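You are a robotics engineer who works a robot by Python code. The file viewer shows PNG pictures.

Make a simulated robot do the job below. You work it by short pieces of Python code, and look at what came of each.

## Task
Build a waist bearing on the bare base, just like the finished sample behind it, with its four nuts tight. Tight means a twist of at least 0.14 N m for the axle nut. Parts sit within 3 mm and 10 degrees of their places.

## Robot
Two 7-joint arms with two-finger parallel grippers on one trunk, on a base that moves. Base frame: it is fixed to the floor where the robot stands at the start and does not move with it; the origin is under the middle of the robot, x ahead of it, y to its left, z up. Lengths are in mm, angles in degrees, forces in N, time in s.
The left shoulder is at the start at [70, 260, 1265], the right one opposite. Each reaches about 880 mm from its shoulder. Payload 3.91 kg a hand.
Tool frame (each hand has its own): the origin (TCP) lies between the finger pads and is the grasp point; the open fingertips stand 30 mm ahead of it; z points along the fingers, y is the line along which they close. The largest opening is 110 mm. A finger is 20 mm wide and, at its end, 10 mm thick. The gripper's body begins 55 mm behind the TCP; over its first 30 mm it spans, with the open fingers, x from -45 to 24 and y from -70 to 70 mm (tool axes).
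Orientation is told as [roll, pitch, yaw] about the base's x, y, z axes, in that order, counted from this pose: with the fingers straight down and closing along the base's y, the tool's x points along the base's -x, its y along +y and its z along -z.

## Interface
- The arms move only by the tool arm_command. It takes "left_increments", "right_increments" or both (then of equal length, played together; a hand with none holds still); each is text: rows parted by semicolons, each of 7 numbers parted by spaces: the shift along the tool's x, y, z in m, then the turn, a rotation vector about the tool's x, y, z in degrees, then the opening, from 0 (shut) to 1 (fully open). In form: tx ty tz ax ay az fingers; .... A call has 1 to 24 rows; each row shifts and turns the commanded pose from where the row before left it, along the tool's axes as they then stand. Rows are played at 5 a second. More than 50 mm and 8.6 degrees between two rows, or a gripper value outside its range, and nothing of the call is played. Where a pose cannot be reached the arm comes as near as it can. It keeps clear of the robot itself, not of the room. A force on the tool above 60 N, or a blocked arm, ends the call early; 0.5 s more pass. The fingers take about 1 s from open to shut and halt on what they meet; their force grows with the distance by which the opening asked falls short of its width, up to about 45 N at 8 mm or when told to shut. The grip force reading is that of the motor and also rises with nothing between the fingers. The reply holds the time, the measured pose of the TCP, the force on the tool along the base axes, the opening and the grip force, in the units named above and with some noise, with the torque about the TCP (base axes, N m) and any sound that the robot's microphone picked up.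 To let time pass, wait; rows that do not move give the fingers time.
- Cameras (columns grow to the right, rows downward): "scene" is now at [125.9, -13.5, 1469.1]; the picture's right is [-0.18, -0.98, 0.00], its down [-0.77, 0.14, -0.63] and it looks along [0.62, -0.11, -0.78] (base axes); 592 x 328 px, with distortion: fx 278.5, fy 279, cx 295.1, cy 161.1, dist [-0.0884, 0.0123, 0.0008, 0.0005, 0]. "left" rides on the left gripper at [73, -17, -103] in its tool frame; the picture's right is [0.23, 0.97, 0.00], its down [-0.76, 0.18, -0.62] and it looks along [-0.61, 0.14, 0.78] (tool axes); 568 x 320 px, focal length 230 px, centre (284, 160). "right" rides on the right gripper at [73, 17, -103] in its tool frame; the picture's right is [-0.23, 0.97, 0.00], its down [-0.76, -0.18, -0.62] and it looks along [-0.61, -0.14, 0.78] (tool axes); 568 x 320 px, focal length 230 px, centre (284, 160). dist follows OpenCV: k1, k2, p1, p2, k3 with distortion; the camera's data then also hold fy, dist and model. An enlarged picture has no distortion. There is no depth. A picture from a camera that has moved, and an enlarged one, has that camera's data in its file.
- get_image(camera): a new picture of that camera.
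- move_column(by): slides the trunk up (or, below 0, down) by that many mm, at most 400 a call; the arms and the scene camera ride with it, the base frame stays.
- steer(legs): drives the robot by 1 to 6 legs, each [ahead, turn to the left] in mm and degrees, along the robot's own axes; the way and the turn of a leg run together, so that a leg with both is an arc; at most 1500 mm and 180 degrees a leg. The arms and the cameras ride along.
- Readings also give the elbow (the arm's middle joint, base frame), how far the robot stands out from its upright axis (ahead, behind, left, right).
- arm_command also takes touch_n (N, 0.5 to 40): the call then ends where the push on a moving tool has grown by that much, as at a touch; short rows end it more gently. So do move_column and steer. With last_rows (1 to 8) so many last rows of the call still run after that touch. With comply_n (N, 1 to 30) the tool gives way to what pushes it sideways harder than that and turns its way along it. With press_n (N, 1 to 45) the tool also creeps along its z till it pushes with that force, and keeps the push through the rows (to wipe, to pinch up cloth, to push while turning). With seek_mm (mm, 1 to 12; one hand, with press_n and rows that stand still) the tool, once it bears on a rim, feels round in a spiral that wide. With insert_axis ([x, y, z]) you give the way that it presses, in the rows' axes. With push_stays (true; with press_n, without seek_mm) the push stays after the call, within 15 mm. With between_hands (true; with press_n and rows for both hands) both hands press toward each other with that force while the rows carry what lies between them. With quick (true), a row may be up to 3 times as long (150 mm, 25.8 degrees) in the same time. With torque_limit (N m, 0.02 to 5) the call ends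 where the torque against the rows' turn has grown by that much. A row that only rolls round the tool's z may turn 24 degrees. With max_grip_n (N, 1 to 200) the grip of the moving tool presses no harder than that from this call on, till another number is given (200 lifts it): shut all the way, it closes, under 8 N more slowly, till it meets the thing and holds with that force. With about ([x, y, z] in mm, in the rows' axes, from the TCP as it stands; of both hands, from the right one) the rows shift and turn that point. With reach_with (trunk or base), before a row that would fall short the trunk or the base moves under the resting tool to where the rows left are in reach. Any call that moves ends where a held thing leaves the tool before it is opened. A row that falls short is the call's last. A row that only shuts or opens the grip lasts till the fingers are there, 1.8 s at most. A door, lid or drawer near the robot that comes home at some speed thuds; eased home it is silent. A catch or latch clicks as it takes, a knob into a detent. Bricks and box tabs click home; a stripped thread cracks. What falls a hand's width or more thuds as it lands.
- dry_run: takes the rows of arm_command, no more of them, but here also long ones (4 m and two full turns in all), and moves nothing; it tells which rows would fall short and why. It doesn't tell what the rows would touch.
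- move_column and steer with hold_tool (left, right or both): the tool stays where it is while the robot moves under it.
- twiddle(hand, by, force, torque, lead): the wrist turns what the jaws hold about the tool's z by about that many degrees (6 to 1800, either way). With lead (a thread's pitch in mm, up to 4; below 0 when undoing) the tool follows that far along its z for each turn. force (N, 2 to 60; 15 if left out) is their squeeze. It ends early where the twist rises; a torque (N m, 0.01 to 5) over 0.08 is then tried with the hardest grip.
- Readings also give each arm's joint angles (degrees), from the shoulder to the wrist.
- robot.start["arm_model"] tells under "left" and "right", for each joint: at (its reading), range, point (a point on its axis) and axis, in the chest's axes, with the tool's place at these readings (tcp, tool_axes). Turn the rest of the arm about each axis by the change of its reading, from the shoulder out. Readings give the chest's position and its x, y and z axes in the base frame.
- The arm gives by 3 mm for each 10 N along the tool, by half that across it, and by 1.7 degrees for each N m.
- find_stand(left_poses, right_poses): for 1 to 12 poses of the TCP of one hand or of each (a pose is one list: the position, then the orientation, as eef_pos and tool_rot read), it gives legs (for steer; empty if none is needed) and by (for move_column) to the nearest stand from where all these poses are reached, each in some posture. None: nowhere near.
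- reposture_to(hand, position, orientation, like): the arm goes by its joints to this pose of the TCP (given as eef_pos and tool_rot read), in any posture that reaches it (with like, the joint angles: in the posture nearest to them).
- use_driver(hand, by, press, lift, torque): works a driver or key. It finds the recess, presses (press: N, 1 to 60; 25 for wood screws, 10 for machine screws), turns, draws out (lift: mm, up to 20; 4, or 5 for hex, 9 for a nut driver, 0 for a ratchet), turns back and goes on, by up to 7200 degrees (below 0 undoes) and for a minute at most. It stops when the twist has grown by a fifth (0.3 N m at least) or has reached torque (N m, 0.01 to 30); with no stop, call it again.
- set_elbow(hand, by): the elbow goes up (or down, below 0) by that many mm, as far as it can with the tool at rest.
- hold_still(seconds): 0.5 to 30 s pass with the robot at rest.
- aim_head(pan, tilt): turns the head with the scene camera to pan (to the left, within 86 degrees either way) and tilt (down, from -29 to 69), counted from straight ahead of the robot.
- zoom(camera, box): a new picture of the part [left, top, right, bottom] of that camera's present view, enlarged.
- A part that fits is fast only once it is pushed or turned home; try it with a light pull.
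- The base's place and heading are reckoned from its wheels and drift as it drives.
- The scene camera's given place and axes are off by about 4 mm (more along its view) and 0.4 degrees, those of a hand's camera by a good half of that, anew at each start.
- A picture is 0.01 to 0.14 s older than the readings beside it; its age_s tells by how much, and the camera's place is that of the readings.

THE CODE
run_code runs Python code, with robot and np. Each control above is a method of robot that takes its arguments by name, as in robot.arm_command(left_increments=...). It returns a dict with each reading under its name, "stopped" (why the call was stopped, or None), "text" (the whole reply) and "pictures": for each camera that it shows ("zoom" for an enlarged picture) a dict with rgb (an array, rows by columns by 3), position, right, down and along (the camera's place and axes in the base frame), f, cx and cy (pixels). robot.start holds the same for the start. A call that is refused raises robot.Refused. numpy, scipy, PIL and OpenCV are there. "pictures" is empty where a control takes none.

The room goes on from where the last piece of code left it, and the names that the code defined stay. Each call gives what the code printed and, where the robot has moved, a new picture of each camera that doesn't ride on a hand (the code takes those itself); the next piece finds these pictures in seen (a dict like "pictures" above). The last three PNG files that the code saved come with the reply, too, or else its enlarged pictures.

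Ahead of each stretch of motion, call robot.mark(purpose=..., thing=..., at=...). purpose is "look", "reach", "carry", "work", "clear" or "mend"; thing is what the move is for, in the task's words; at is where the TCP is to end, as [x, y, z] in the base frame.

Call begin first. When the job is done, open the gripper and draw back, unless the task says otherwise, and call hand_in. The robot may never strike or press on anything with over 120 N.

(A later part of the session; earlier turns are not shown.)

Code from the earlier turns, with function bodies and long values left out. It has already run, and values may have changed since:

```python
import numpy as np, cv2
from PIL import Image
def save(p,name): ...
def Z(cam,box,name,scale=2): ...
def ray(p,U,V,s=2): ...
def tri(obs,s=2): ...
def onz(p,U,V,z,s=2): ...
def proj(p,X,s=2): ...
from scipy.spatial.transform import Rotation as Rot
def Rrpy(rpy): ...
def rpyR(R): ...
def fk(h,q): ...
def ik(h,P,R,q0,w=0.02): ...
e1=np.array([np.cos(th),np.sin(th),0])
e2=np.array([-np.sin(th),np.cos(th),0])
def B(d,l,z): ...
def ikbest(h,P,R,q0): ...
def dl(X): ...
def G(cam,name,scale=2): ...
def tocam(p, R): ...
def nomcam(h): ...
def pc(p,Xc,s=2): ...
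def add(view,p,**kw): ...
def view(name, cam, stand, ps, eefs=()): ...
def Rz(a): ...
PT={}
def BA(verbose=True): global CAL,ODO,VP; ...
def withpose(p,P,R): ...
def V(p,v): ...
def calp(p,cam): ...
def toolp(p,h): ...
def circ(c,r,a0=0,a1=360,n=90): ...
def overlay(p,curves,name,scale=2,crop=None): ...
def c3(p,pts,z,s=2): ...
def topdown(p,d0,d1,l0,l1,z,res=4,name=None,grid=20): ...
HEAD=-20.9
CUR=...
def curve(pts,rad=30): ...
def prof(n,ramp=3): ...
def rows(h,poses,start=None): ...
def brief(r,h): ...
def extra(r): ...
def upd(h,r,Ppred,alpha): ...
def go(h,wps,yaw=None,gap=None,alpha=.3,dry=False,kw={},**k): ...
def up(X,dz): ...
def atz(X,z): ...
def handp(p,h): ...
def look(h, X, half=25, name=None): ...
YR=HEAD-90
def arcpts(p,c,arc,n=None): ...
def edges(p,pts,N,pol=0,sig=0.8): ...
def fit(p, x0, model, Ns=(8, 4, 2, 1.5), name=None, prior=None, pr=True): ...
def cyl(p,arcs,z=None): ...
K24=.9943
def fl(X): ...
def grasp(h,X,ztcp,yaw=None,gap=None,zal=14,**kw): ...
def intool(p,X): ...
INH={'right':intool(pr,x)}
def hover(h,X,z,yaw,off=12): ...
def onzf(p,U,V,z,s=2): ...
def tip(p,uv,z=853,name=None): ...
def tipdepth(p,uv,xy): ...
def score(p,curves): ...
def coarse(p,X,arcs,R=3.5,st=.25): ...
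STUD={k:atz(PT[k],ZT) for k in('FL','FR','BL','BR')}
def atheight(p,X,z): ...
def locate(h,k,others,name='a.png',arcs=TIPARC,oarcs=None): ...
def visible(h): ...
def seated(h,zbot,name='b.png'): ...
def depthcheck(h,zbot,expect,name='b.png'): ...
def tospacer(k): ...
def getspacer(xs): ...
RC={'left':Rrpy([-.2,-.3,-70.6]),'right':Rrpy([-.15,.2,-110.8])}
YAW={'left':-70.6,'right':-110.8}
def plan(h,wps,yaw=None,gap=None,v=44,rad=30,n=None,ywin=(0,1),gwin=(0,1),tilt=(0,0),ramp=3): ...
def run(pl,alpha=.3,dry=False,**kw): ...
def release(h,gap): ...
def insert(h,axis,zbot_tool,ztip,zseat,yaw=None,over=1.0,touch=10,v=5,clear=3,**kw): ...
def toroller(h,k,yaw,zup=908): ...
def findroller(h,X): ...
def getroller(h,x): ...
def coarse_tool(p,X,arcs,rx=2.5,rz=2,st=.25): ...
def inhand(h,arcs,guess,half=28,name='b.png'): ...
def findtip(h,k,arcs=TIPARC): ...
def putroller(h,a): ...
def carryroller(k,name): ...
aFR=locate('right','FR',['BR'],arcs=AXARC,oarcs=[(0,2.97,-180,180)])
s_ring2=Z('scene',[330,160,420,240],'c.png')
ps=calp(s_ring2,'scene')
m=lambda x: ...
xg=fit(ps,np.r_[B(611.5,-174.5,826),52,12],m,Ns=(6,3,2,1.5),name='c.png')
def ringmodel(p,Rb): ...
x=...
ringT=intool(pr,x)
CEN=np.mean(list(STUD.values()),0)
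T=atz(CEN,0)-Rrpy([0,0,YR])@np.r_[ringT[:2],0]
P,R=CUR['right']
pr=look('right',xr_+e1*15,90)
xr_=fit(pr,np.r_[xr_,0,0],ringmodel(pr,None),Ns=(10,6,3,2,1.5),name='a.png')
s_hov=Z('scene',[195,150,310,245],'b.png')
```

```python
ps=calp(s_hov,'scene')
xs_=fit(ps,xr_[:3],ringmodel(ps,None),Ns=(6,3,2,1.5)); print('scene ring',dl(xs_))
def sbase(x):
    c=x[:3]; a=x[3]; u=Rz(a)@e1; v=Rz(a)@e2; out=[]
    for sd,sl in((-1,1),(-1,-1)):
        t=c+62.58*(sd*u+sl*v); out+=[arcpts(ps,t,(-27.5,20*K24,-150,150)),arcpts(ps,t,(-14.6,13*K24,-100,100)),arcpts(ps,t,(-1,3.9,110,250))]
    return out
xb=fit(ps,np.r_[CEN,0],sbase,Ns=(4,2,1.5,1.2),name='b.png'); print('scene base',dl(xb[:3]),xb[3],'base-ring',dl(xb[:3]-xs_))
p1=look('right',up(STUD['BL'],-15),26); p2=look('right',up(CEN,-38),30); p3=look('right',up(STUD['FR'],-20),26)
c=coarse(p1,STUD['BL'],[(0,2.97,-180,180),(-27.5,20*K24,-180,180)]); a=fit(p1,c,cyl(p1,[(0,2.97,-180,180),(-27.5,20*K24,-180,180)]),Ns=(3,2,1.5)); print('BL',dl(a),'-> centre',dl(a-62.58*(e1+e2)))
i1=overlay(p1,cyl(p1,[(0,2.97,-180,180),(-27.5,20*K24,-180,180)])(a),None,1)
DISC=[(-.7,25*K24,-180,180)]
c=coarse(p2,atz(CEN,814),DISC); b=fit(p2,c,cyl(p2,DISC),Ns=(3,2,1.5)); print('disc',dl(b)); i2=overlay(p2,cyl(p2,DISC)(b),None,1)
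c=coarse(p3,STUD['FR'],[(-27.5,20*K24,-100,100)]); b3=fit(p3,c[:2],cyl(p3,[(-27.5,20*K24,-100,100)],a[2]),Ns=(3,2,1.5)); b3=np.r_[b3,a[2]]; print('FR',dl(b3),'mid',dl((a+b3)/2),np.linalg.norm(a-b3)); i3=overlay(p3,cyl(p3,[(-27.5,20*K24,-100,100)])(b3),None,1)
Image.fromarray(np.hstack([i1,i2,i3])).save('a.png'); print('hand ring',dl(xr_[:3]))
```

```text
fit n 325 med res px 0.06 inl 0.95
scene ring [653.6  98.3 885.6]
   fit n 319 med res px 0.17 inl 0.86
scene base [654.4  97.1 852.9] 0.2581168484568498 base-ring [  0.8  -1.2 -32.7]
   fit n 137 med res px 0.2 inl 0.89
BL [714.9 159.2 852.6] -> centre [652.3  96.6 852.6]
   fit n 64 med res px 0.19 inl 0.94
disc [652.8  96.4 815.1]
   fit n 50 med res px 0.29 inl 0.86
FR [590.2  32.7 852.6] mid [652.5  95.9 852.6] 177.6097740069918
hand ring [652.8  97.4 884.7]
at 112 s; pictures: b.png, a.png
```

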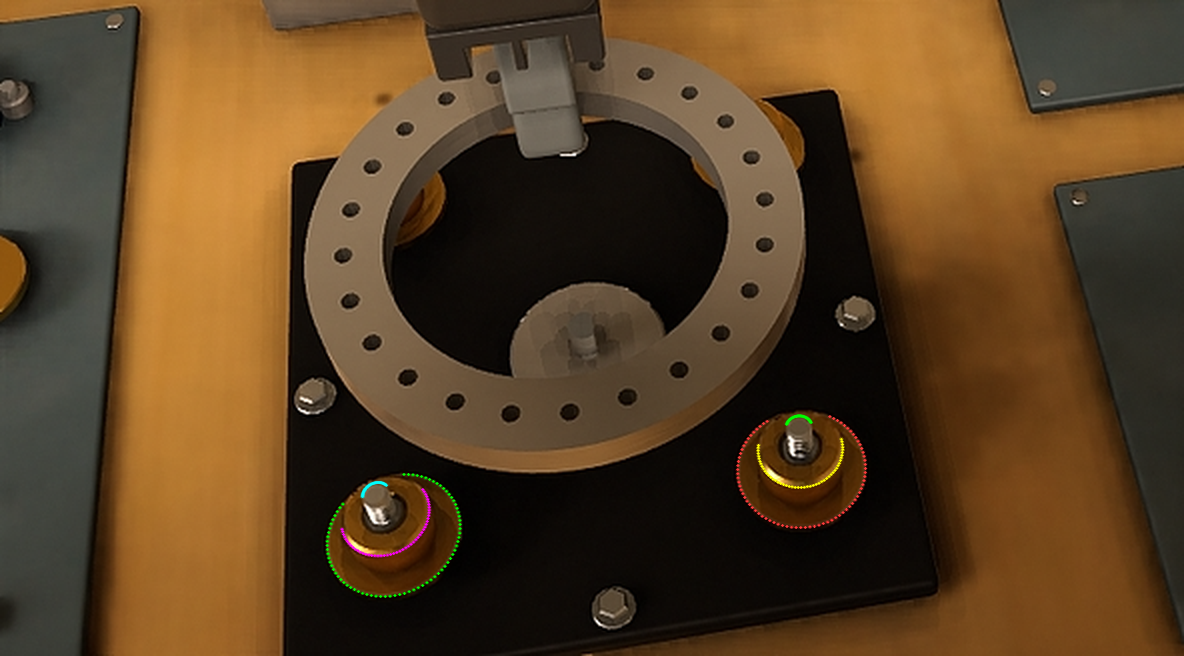

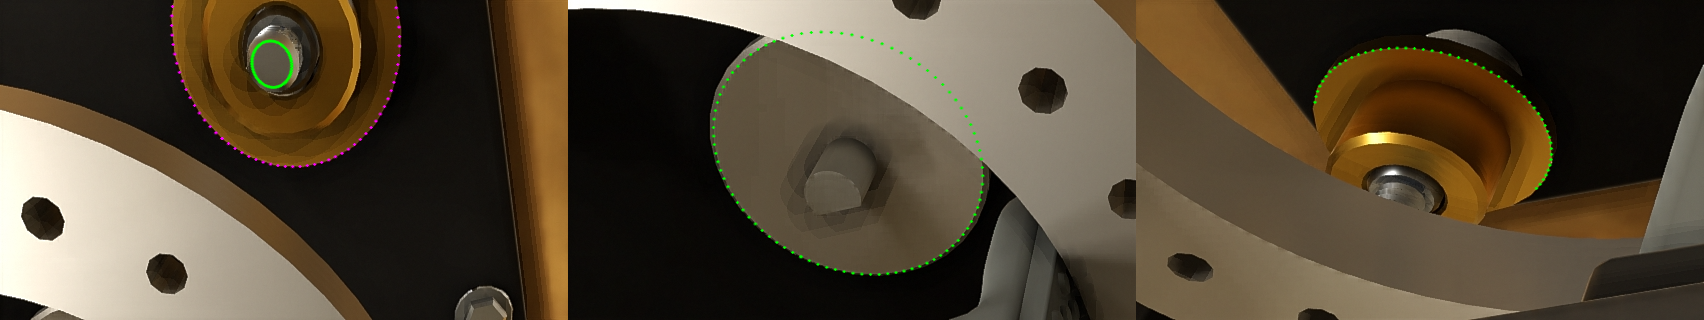

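```python
P=CUR['right'][0]; d=B(0.0,-1.1,0)
ps_,y=plan('right',[P+d+[0,0,-12],P+d+[0,0,-47.3]],v=5,rad=4,tilt=None,ramp=1)
r=run({'right':(ps_+[ps_[-1]]*2,y)},alpha=.2,touch_n=8)
s2=Z('scene',[195,150,310,245],'b.png'); ps=calp(s2,'scene')
xs_=fit(ps,atz(CEN,839),ringmodel(ps,None),Ns=(6,3,2,1.5)); print('scene ring',dl(xs_))
pr=look('right',up(STUD['BL'],-18),40,'a.png')
```

```text
right t 114.3 stop: stopped in row 12 (right hand): the force on the tool changed by as much as was asked; the commanded pose now lies on the row's line, as far along as the tool got | dl [716.4  98.6 859. ] rot [0.1, -0.2, -110.8] F [-0.3, 0.3, -1.8] T [0.04, -0.13, -0.05] gap 23.5 gf 44.6 q [98.4, -8.2, -113.7, 76.1, -67.8, 13.8, -94.7]
   rows 13 read-pred [0.9 0.8 8.9]
   >> stopped in row 12 (right hand): the force on the tool changed by as much as was asked; the commanded pose now lies on the row's line, as far along as the tool got
b.png 3.40 times; it has an f, cx and cy of its own {'position': [315.2, -64.8, 1365.1], 'right': [-0.5152, -0.8571, 0.0002], 'down': [-0.6664, 0.4005, -0.6289], 'along': [0.539, -0.3241, -0.7775], 'f': 946.2, 'cx': 444.0, 'cy': 38.0, 'age_s': 0.124}
   fit n 257 med res px 0.66 inl 0.52
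scene ring [653.6  97.4 841.5]
at 114 s; pictures: scene, b.png, a.png
```

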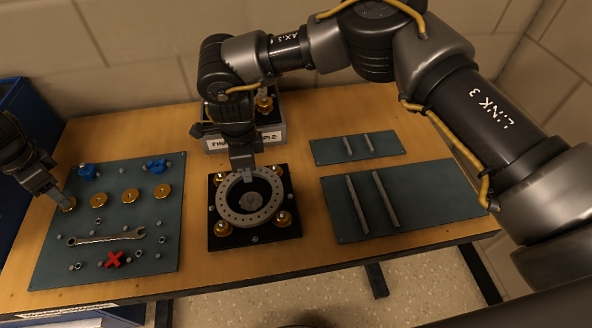

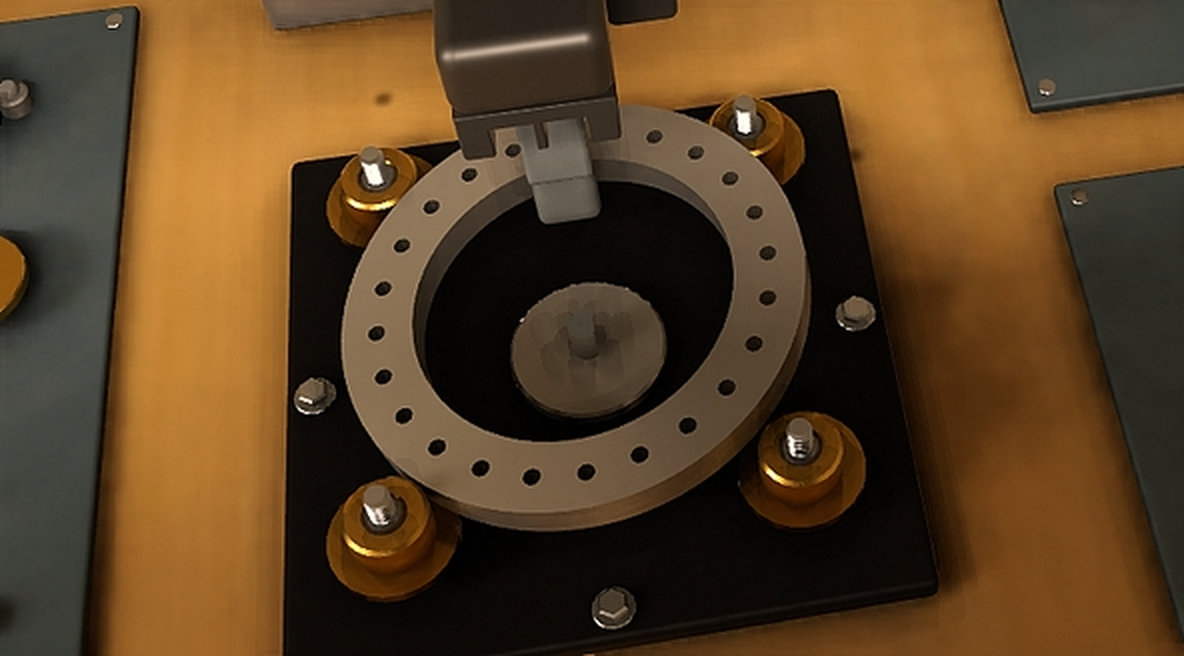

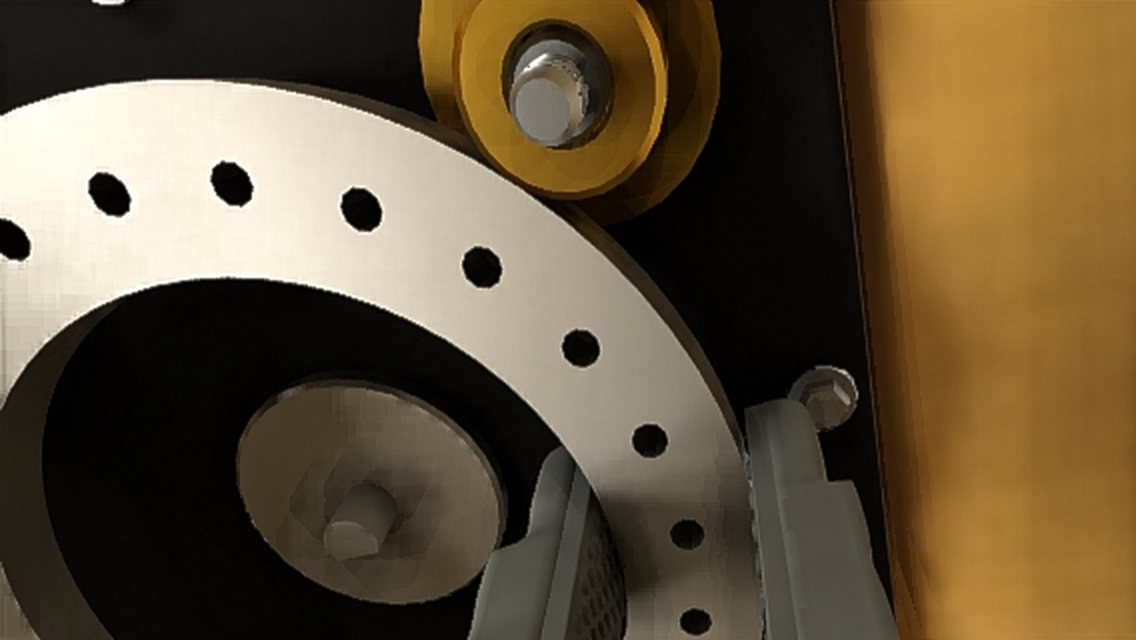

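```python
xs_=fit(ps,np.r_[atz(CEN,847),0,0],ringmodel(ps,None),Ns=(10,6,3,2,1.5),name='b.png'); print('scene ring',dl(xs_[:3]),'tilt about d,l',np.degrees([xs_[3:]@e1[:2],xs_[3:]@e2[:2]]))
xb=fit(ps,np.r_[CEN,0],sbase,Ns=(4,2,1.5,1.2)); print('scene base',dl(xb[:3]))
P,R=CUR['right']; x0=P+R@ringT
pr=look('right',x0+e1*15,90)
xr_=fit(pr,np.r_[x0,xs_[3:]],ringmodel(pr,None),Ns=(10,6,3,2,1.5),name='a.png'); print(dl(xr_[:3]),np.round(intool(pr,xr_),2),np.degrees([xr_[3:]@e1[:2],xr_[3:]@e2[:2]]))
_=Z('scene',[250,165,305,240],'c.png')
```

```text
fit n 343 med res px 0.06 inl 0.95
scene ring [654.1  98.2 846.9] tilt about d,l [-6.87737794  0.09836473]
   fit n 314 med res px 0.19 inl 0.79
scene base [653.5  97.2 853.7]
   fit n 315 med res px 0.17 inl 0.83
[653.6  98.3 847.1] [ 2.000e-02 -6.286e+01  1.178e+01] [-7.09887612 -0.5624429 ]
c.png 4.34 times; it has an f, cx and cy of its own {'position': [315.2, -64.8, 1365.1], 'right': [-0.5152, -0.8571, 0.0002], 'down': [-0.6664, 0.4005, -0.6289], 'along': [0.539, -0.3241, -0.7775], 'f': 1209.7, 'cx': 373.3, 'cy': -17.1, 'age_s': 0.124}
at 114 s; pictures: b.png, a.png, c.png
```

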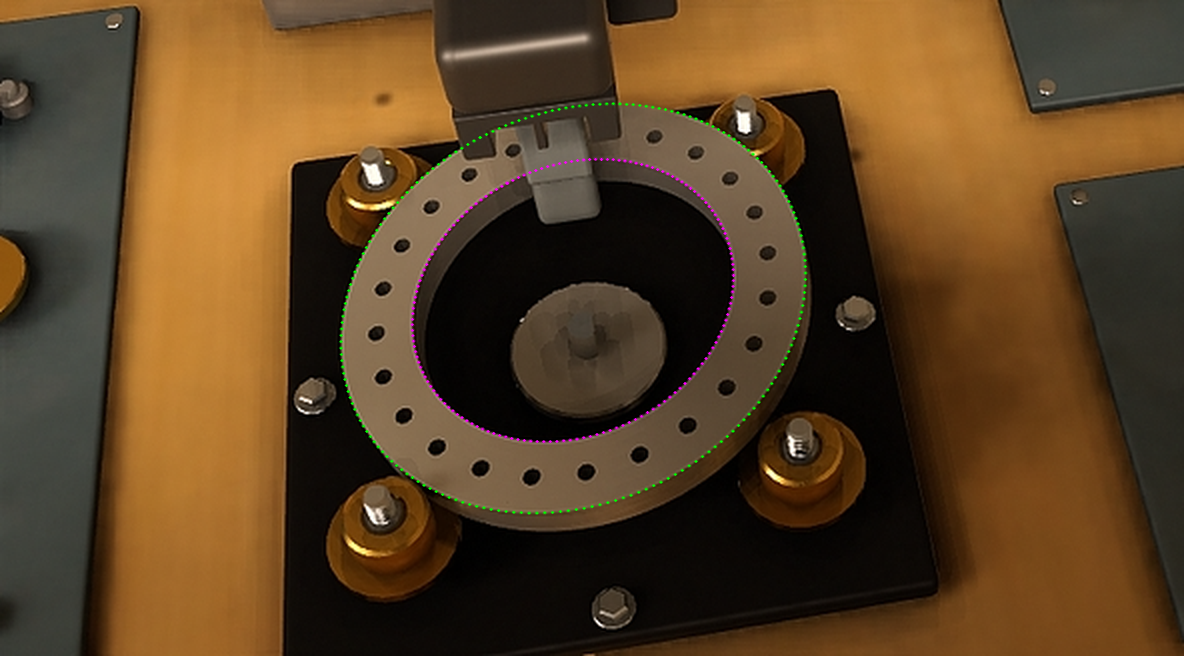

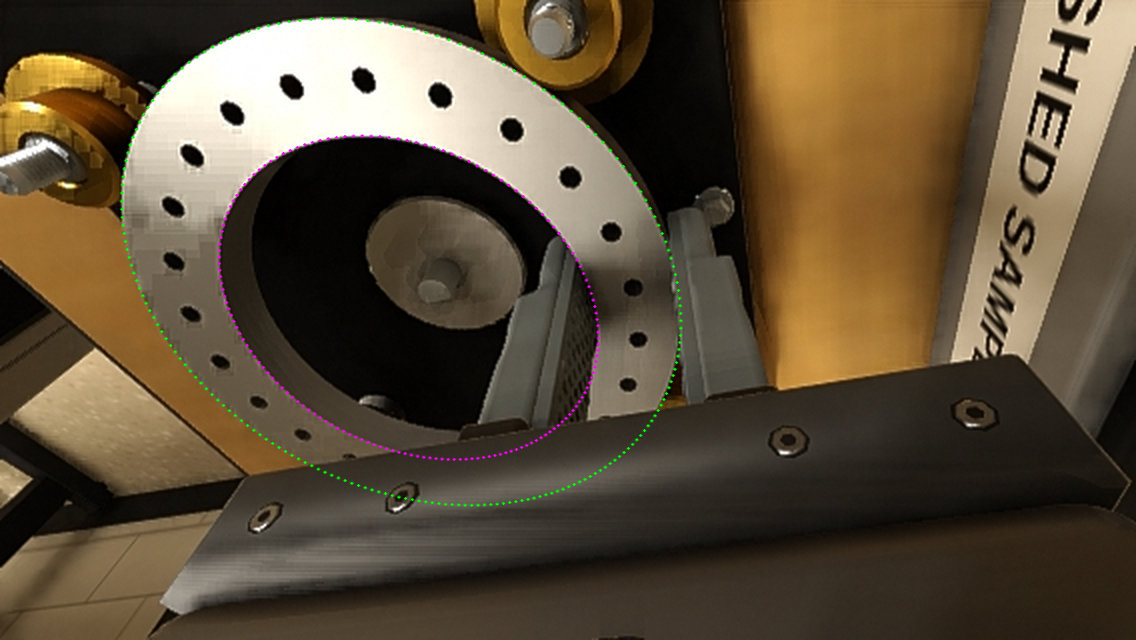

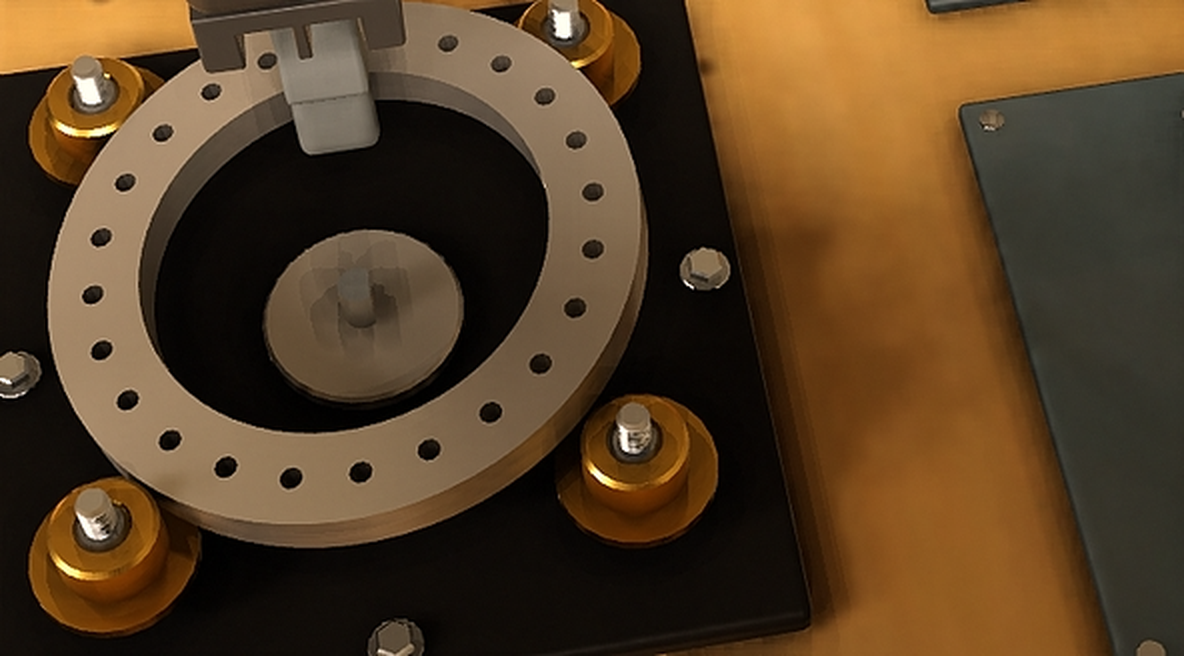

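```python
P=CUR['right'][0]; Rr=Rot.from_rotvec([xr_[3],xr_[4],0]).as_matrix(); mid=xr_[:3]+Rr@np.array([0,0,-6.5]); sh=B(-.6,.1,0); ps_=[]
ps_.append((P+sh,RC['right'],0.))
n=6
for k in range(1,n+1):
    Q=Rot.from_rotvec(e1*np.radians(6.9*k/n)).as_matrix(); ps_.append((mid+sh+Q@(P-mid)+[0,0,-8.4*k/n],Q@RC['right'],0.))
robot.mark(purpose='mend',thing='ring caught on a roller: level it and seat it',at=fl(ps_[-1][0]))
r=run({'right':(ps_+[ps_[-1]]*2,YAW['right'])},alpha=.2,touch_n=10)
def sring(z,t=(0,0),name='b.png'):
    global ps
    ps=calp(Z('scene',[195,150,310,245],name),'scene')
    x=fit(ps,np.r_[atz(CEN,z),t],ringmodel(ps,None),Ns=(10,6,3,2,1.5),name=name); print('scene ring',dl(x[:3]),'tilt about d,l',np.degrees([x[3:]@e1[:2],x[3:]@e2[:2]]))
    xb=fit(ps,np.r_[CEN,0],sbase,Ns=(4,2,1.5,1.2)); print('scene base',dl(xb[:3]))
sring(839)
```

```text
right t 116.3 stop: None | dl [716.8  95.1 851.5] rot [-0.2, 6.7, -111.1] F [-1.4, 1.2, -0.5] T [0.03, -0.15, -0.04] gap 23.5 gf 44.9 q [96.3, -2.6, -111.4, 80.7, -62.7, 10.4, -94.7]
   rows 9 read-pred [ 0.4 -1.6  0.9]
   >> right_mean force: [-1.06, 0.34, -0.45]
b.png 3.40 times; it has an f, cx and cy of its own {'position': [315.0, -64.7, 1365.3], 'right': [-0.5151, -0.8571, 0.0002], 'down': [-0.6663, 0.4003, -0.6291], 'along': [0.5391, -0.3242, -0.7773], 'f': 946.2, 'cx': 444.0, 'cy': 38.0, 'age_s': 0.124}
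   fit n 342 med res px 0.07 inl 0.94
scene ring [655.   97.4 839.4] tilt about d,l [-0.06777937  0.22698603]
   fit n 318 med res px 0.18 inl 0.82
scene base [653.9  97.5 853.4]
at 116 s; pictures: scene, b.png
```

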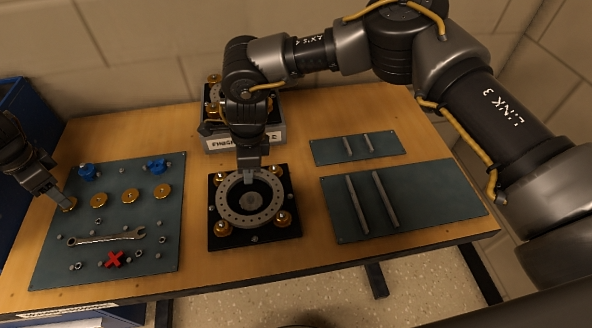

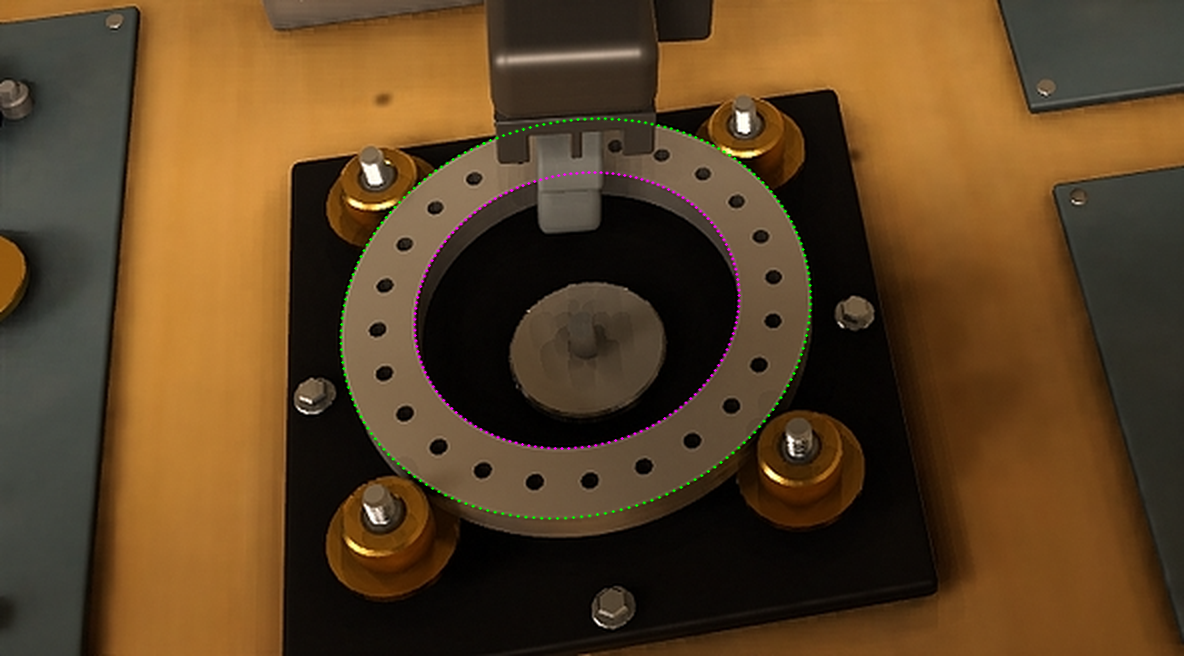

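```python
PARK=B(560,-250,1000)
robot.mark(purpose='clear',thing='ring',at=fl(PARK))
release('right',38)
go('right',[atz(CUR['right'][0],905),B(640,-60,970),PARK],YR,rad=40,alpha=.5)
sring(839)
X=atz(PT['c1'],818.5); p=look('left',up(X,-2),28)
c=coarse(p,X,[(-.6,20*.997,-180,180)],R=4,st=.5)
m=lambda x:[arcpts(p,x[:3],(-.6,20*.997,-180,180)),arcpts(p,x[:3],(-x[3],20*.997,-45,45)),arcpts(p,x[:3],(0,x[4],-180,180)),arcpts(p,x[:3],(0,x[5],-70,70))]
x=fit(p,np.r_[c,4.2,5,19.3],m,Ns=(3,2,1.5),name='a.png'); print(dl(x[:3]),np.round(x[3:],2)); xc=x[:3]
```

```text
right t 117.1 stop: None | dl [717.6  94.5 849.5] rot [-0.2, 6.7, -111.1] F [0.0, -1.1, 0.3] T [0.04, -0.01, -0.02] gap 38.4 gf 0.2 q [96.2, -2.5, -111.5, 80.8, -62.7, 10.3, -94.7]
   rows 1 read-pred [ 0.8 -2.2 -1.3]
   >> right_mean force: [-0.37, 0.32, 0.61]
right t 120.2 stop: None | dl [ 559.2 -250.6 1003. ] rot [0.0, -0.4, -110.9] F [0.1, -0.7, 0.0] T [0.01, 0.01, 0.0] gap 38.4 gf 0.1 q [132.0, 49.8, -120.8, 141.1, -71.9, 18.4, -93.0]
   rows 13 read-pred [-1.  -0.3  3. ]
b.png 3.40 times; it has an f, cx and cy of its own {'position': [315.0, -65.1, 1365.2], 'right': [-0.515, -0.8572, -0.0001], 'down': [-0.6664, 0.4005, -0.6289], 'along': [0.5392, -0.3238, -0.7775], 'f': 946.2, 'cx': 444.0, 'cy': 38.0, 'age_s': 0.113}
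   fit n 360 med res px 0.08 inl 0.99
scene ring [655.1  97.  839.3] tilt about d,l [-0.00711506  0.17906674]
   fit n 315 med res px 0.2 inl 0.83
scene base [654.3  97.1 853. ]
   fit n 236 med res px 0.4 inl 0.63
[712.4 527.3 818.9] [ 4.87  4.88 19.53]
at 120 s; pictures: scene, b.png, a.png
```

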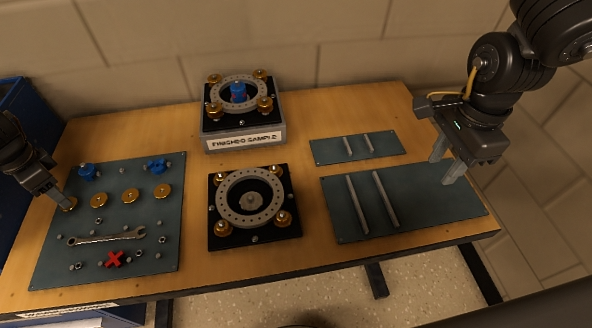

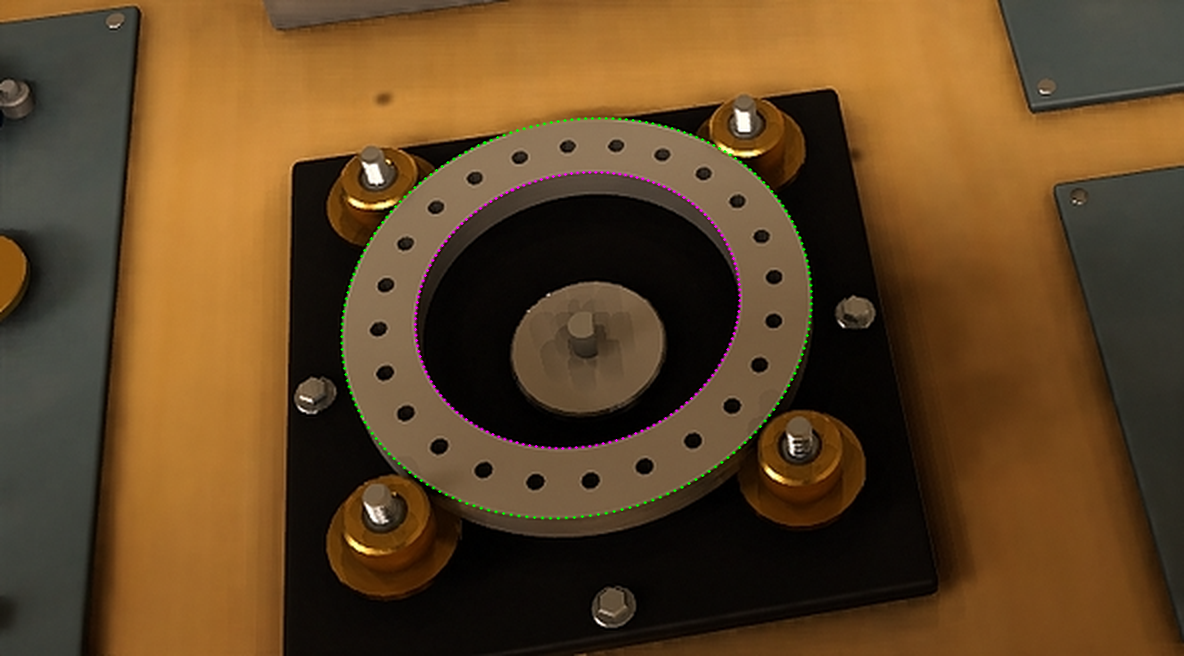

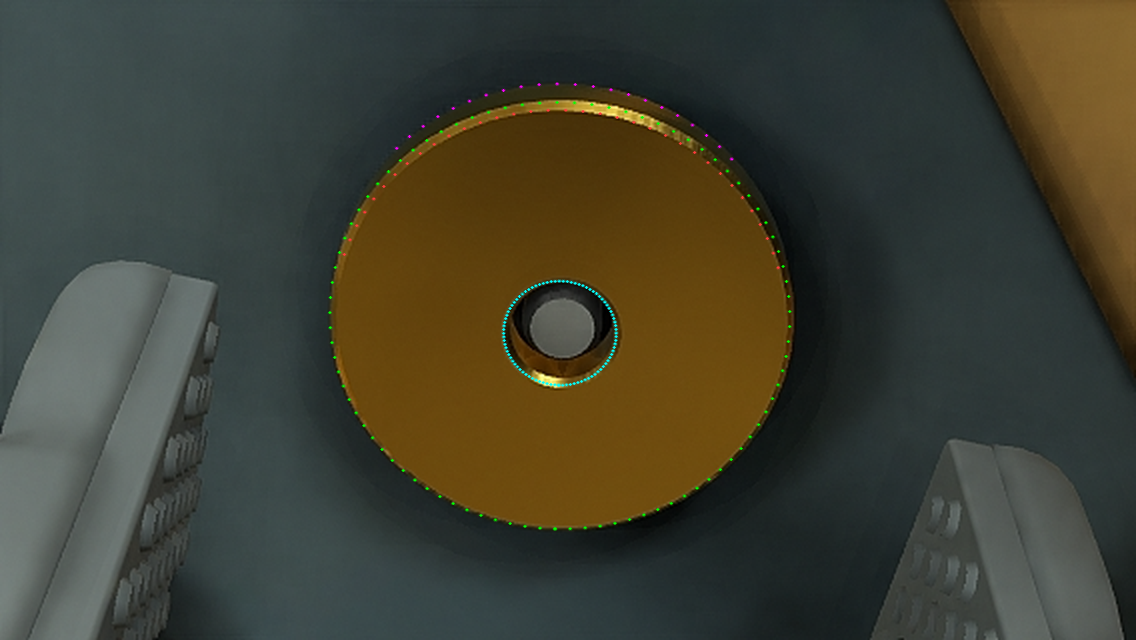

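```python
CAPFULL=[(0,19.37,-130,130),(-.6,19.97,-45,45),(-.6,19.97,130,230),(-.6,4.4,-60,60),(0,5.0,110,250)]
CAPIN=[(0,19.37,-45,45),(-.6,19.97,-45,45),(-.6,19.97,140,220),(-.6,4.4,-60,60),(0,5.0,110,250)]
def findcap(X):
    p=look('left',up(X,-2),28); best=(-1,None)
    for dz in (-1.5,0,1.5):
        c=coarse(p,atheight(p,X,X[2]+dz),CAPFULL,R=3.6,st=.3); sc=score(p,cyl(p,CAPFULL)(c))
        if sc>best[0]: best=(sc,c)
    x=fit(p,best[1],cyl(p,CAPFULL),Ns=(2,1.5,1.2),name='a.png'); print('cap',dl(x)); return x
def locate2(h,k,name='a.png'):
    p=look(h,up(STUD[k],-16),24); A0=[(0,2.97,-100,100)]; A1=[(-27.5,20*K24,-100,100),(-14.6,13*K24,-110,110),(-13.5,11.85,-110,110)]; best=(-1,None)
    for dz in (-1.5,0,1.5):
        c=coarse(p,up(STUD[k],dz),A0+A1,R=3.6,st=.3); sc=score(p,cyl(p,A0+A1)(c))
        if sc>best[0]: best=(sc,c)
    m=lambda x:cyl(p,A0)(x[:3])+cyl(p,A1)(x[:3]+[x[3],x[4],0])
    x=fit(p,np.r_[best[1],0,0],m,Ns=(2.5,1.5,1.2),name=name,prior=lambda x:x[3:]/.3); print(k,dl(x[:3]),np.round(x[3:],2),'in tool',np.round(intool(p,x),2)); return x[:3]
def carrycap(x,k,name,psi):
    grasp('left',x,x[2]+22); inhand('left',CAPIN,(0,0,22))
    robot.mark(purpose='carry',thing='cap onto the '+name+' axle',at=fl(atz(STUD[k],867)))
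    go('left',[atz(CUR['left'][0],912),hover('left',STUD[k],912,HEAD+psi,12)],HEAD+psi,alpha=.5,rad=45,ywin=(.15,1)); print(visible('left'))
    return locate2('left',k)
xc=findcap(atz(PT['c1'],819))
robot.mark(purpose='reach',thing='cap',at=fl(atz(xc,841)))
a=carrycap(xc,'FL','front left',-45)
```

```text
fit n 170 med res px 0.25 inl 0.9
cap [712.2 527.7 819.6]
left t 122.4 stop: None | dl [712.4 527.2 840.3] rot [0.1, 0.2, -65.8] F [-0.8, -1.1, 1.2] T [0.0, 0.0, 0.01] gap 39.0 gf 44.9 q [101.1, 52.0, -122.3, 89.0, -66.8, 7.0, 81.3]
   rows 6 read-pred [-0.  -0.6 -1.3]
   >> left_mean force: [-0.1, 0.33, 0.12]
   fit n 127 med res px 0.3 inl 0.93
in hand [4.00e-02 2.00e-02 2.09e+01]
left t 125.6 stop: None | dl [600.5 151.3 908.9] rot [0.1, 0.2, -65.8] F [0.3, 0.3, -0.6] T [0.02, -0.03, 0.01] gap 39.0 gf 45.0 q [105.8, 10.7, -108.0, 121.2, -69.5, 5.8, 154.0]
   rows 13 read-pred [ 0.8 -0.4 -3.1]
{'FL': [284.0, 90.0], 'FR': [166.0, 162.0], 'BL': [349.0, 192.0], 'BR': [250.0, 231.0]}
   fit n 205 med res px 0.27 inl 0.8
FL [591.2 160.8 855.2] [-0.02 -0.29] in tool [12.79  0.42 55.34]
at 126 s; pictures: scene, b.png, a.png
```

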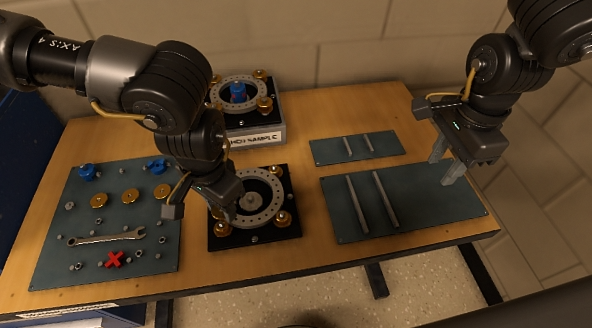

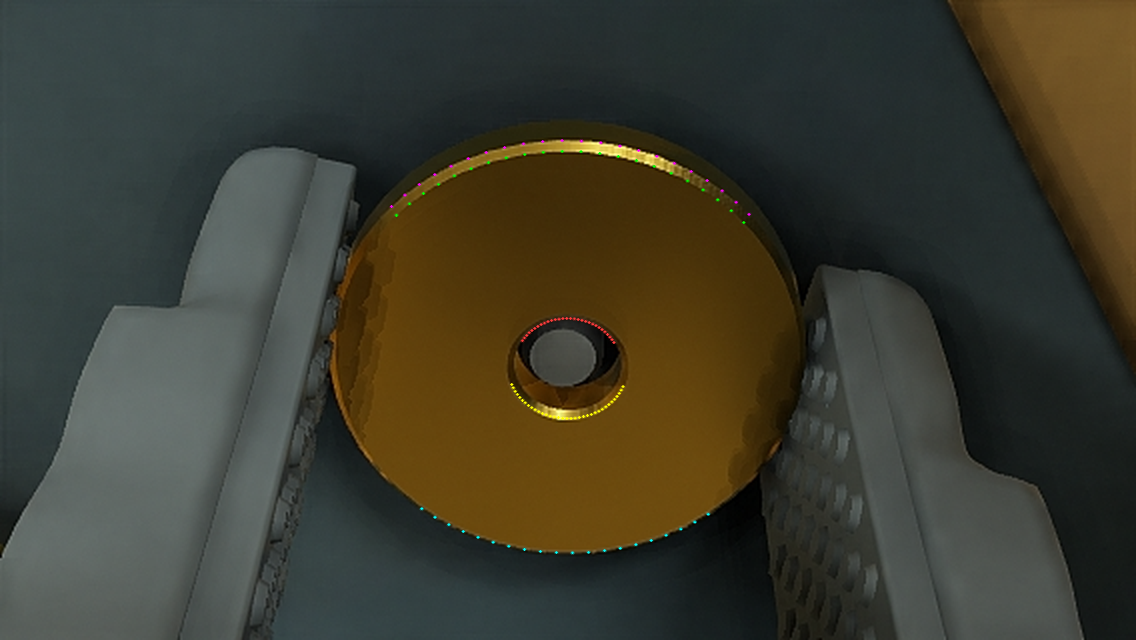

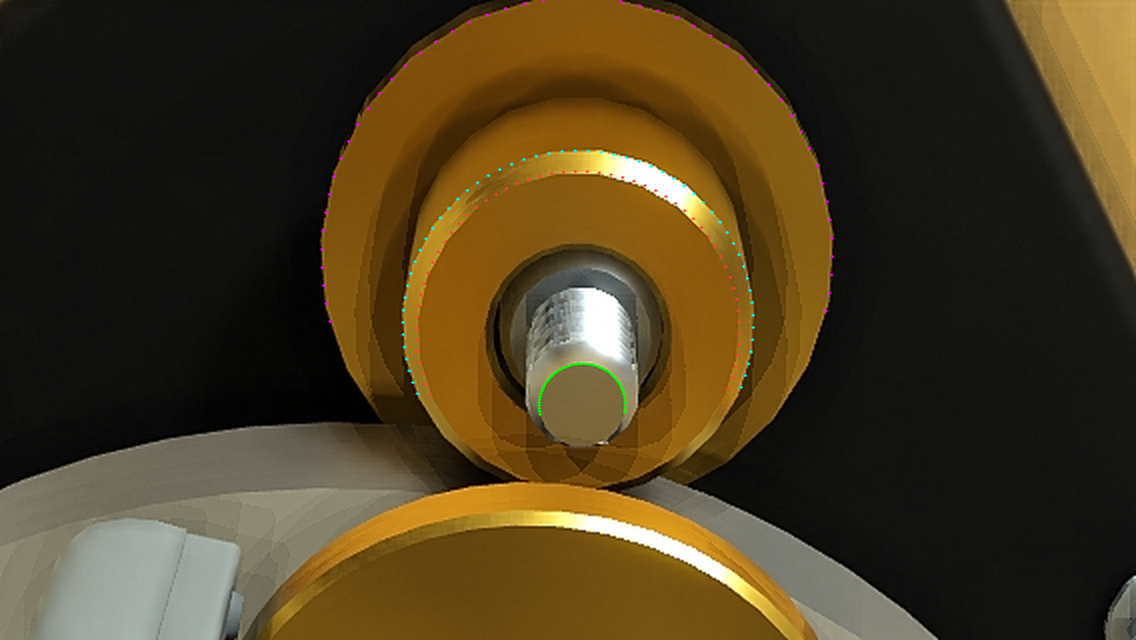

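```python
TIP1=[(0,2.97,-180,180)]
def tipz(h,k,a,others):
    out=[]; ims=[]
    for o in others:
        Xo=STUD[o]+(a-STUD[k]); p=look(h,Xo,15); c=coarse(p,Xo,TIP1,R=2,st=.2); x=fit(p,c[:2],cyl(p,TIP1,a[2]),Ns=(2,1.2),pr=False); X2=np.r_[x,a[2]]
        D=125.16*(1.41421 if np.linalg.norm(STUD[k]-STUD[o])>150 else 1); zc=p['position'][2]; out.append(zc-(zc-a[2])*D/np.linalg.norm(a-X2)); ims.append(overlay(p,cyl(p,TIP1)(X2),None,1))
    Image.fromarray(np.hstack(ims)).save('c.png'); print('z by spacing',np.round(out,2),'by size',round(a[2],2)); return out,p
zs,p=tipz('left','FL',a,['FR'])
if abs(zs[0]-a[2])<1: a=atheight(p,a,(zs[0]+a[2])/2)
def putcap(a):
    zb_=INH['left'][2]+5
    r=insert('left',a,zb_,a[2],a[2]-13.5,over=.6,touch=8,v=4); dep=depthcheck('left',zb_,13.5)
    if not r['stopped'] and dep>11.5 or dep>12.5:
        robot.mark(purpose='clear',thing='cap',at=fl(atz(CUR['left'][0],905))); release('left',52); return True
def tocap(k,psi):
    X=atz(PT[k],819.5)
    robot.mark(purpose='reach',thing='cap',at=fl(atz(X,841)))
    go('left',[atz(CUR['left'][0],905),atz(X,905),atz(X,875)],HEAD+psi,54,alpha=.5,rad=20,ywin=(.15,1),gwin=(.15,.8))
    return findcap(X)
if putcap(a): xc=tocap('c2',-45)
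```

```text
z by spacing [855.27] by size 855.15
left t 128.7 stop: None | dl [591.  160.2 865.1] rot [0.1, 0.2, -65.8] F [1.1, 0.4, 5.6] T [0.03, -0.04, 0.0] gap 39.0 gf 45.0 q [100.5, 11.1, -110.9, 122.0, -68.9, -1.0, 153.7]
   rows 15 read-pred [-0.3 -0.4 -1.9]
   >> left_mean force: [0.82, 0.11, 5.87]
tip in tool [ 0.02 -0.05 11.9 ] part bottom below tip 14.0 expected 13.5
left t 129.9 stop: None | dl [591.1 160.  865. ] rot [0.1, 0.2, -65.8] F [0.7, 0.6, -0.4] T [-0.02, 0.03, 0.01] gap 51.8 gf 0.0 q [100.5, 11.0, -110.9, 122.0, -68.9, -0.9, 153.7]
   rows 1 read-pred [-0.2 -0.5 -1.6]
   >> left_mean force: [-0.28, 0.25, 0.42]
left t 132.6 stop: None | dl [711.8 451.5 873.6] rot [0.2, 0.1, -66.2] F [-0.3, 0.4, -0.4] T [0.01, 0.0, 0.01] gap 53.7 gf 0.0 q [105.8, 46.3, -121.8, 98.4, -68.5, 7.6, 95.2]
   rows 11 read-pred [-0.9 -0.7 -1.4]
   fit n 175 med res px 0.24 inl 0.9
cap [711.6 453.3 819.7]
at 133 s; pictures: scene, c.png, b.png, a.png
```

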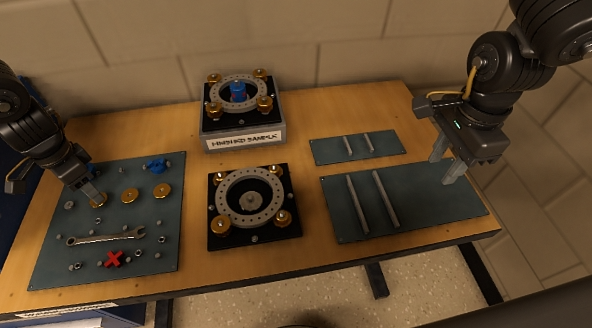

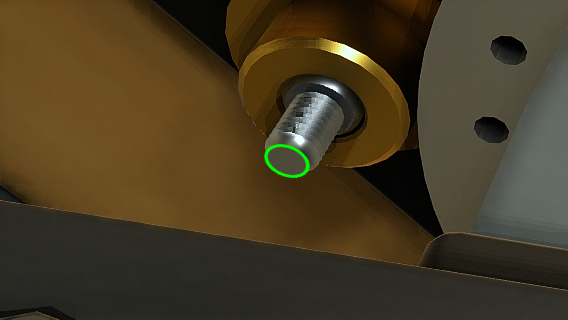

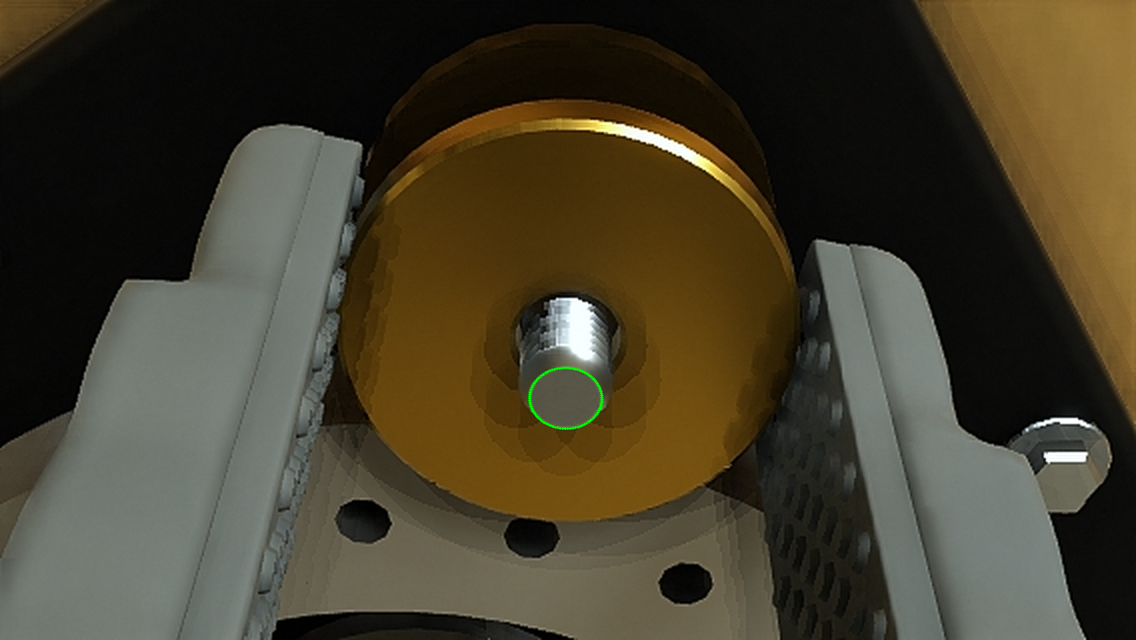

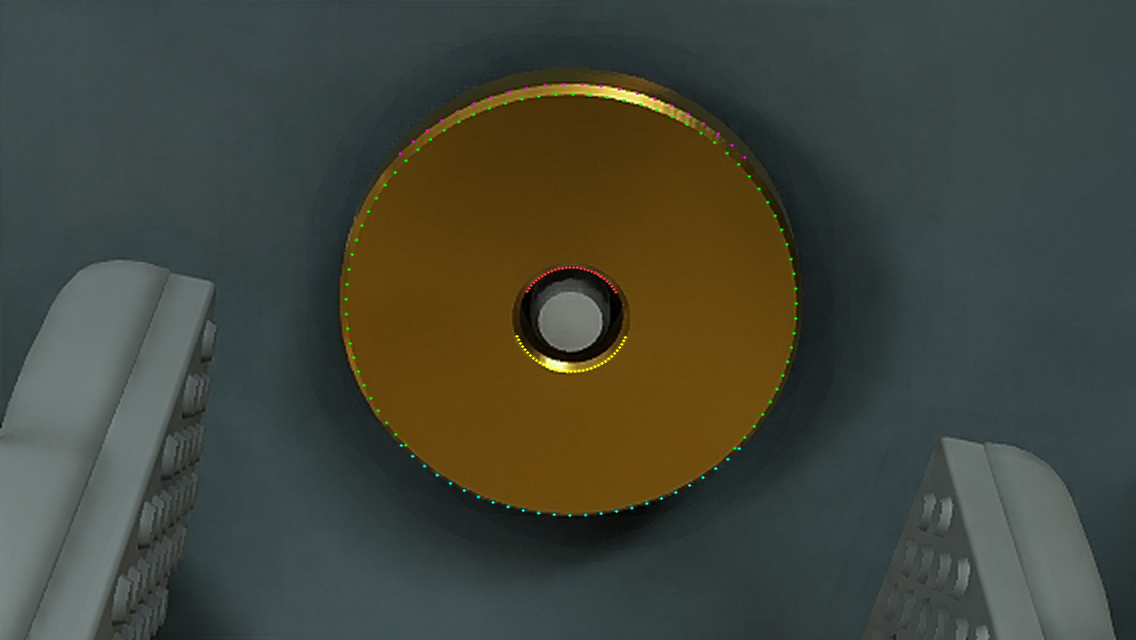

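```python
a=carrycap(xc,'BR','back right',-45)
```

```text
left t 134.2 stop: None | dl [712.4 453.6 842. ] rot [0.2, 0.1, -66.2] F [-0.1, 0.4, 0.1] T [-0.02, 0.0, -0.01] gap 38.8 gf 44.7 q [101.9, 46.1, -122.0, 96.9, -65.9, 5.2, 94.2]
   rows 6 read-pred [ 0.9 -0.1  0.3]
   >> left_mean force: [-0.05, 0.23, -0.05]
   fit n 130 med res px 0.24 inl 0.94
in hand [-0.45  0.04 23.98]
left t 137.5 stop: None | dl [724.2  26.9 912.3] rot [0.1, 0.2, -66.1] F [0.0, 0.2, -0.4] T [0.03, -0.02, 0.03] gap 38.8 gf 44.7 q [103.5, -9.9, -111.9, 73.5, -70.4, 19.6, 129.0]
   rows 14 read-pred [-0.5  0.9  0.3]
{'FL': [437.0, -549.0], 'FR': [135.0, -141.0], 'BL': [478.0, -28.0], 'BR': [285.0, 91.0]}
   fit n 188 med res px 0.27 inl 0.88
BR [716.8  35.1 854.9] [ 0.18 -0.38] in tool [11.28  0.44 57.34]
at 138 s; pictures: scene, b.png, a.png
```

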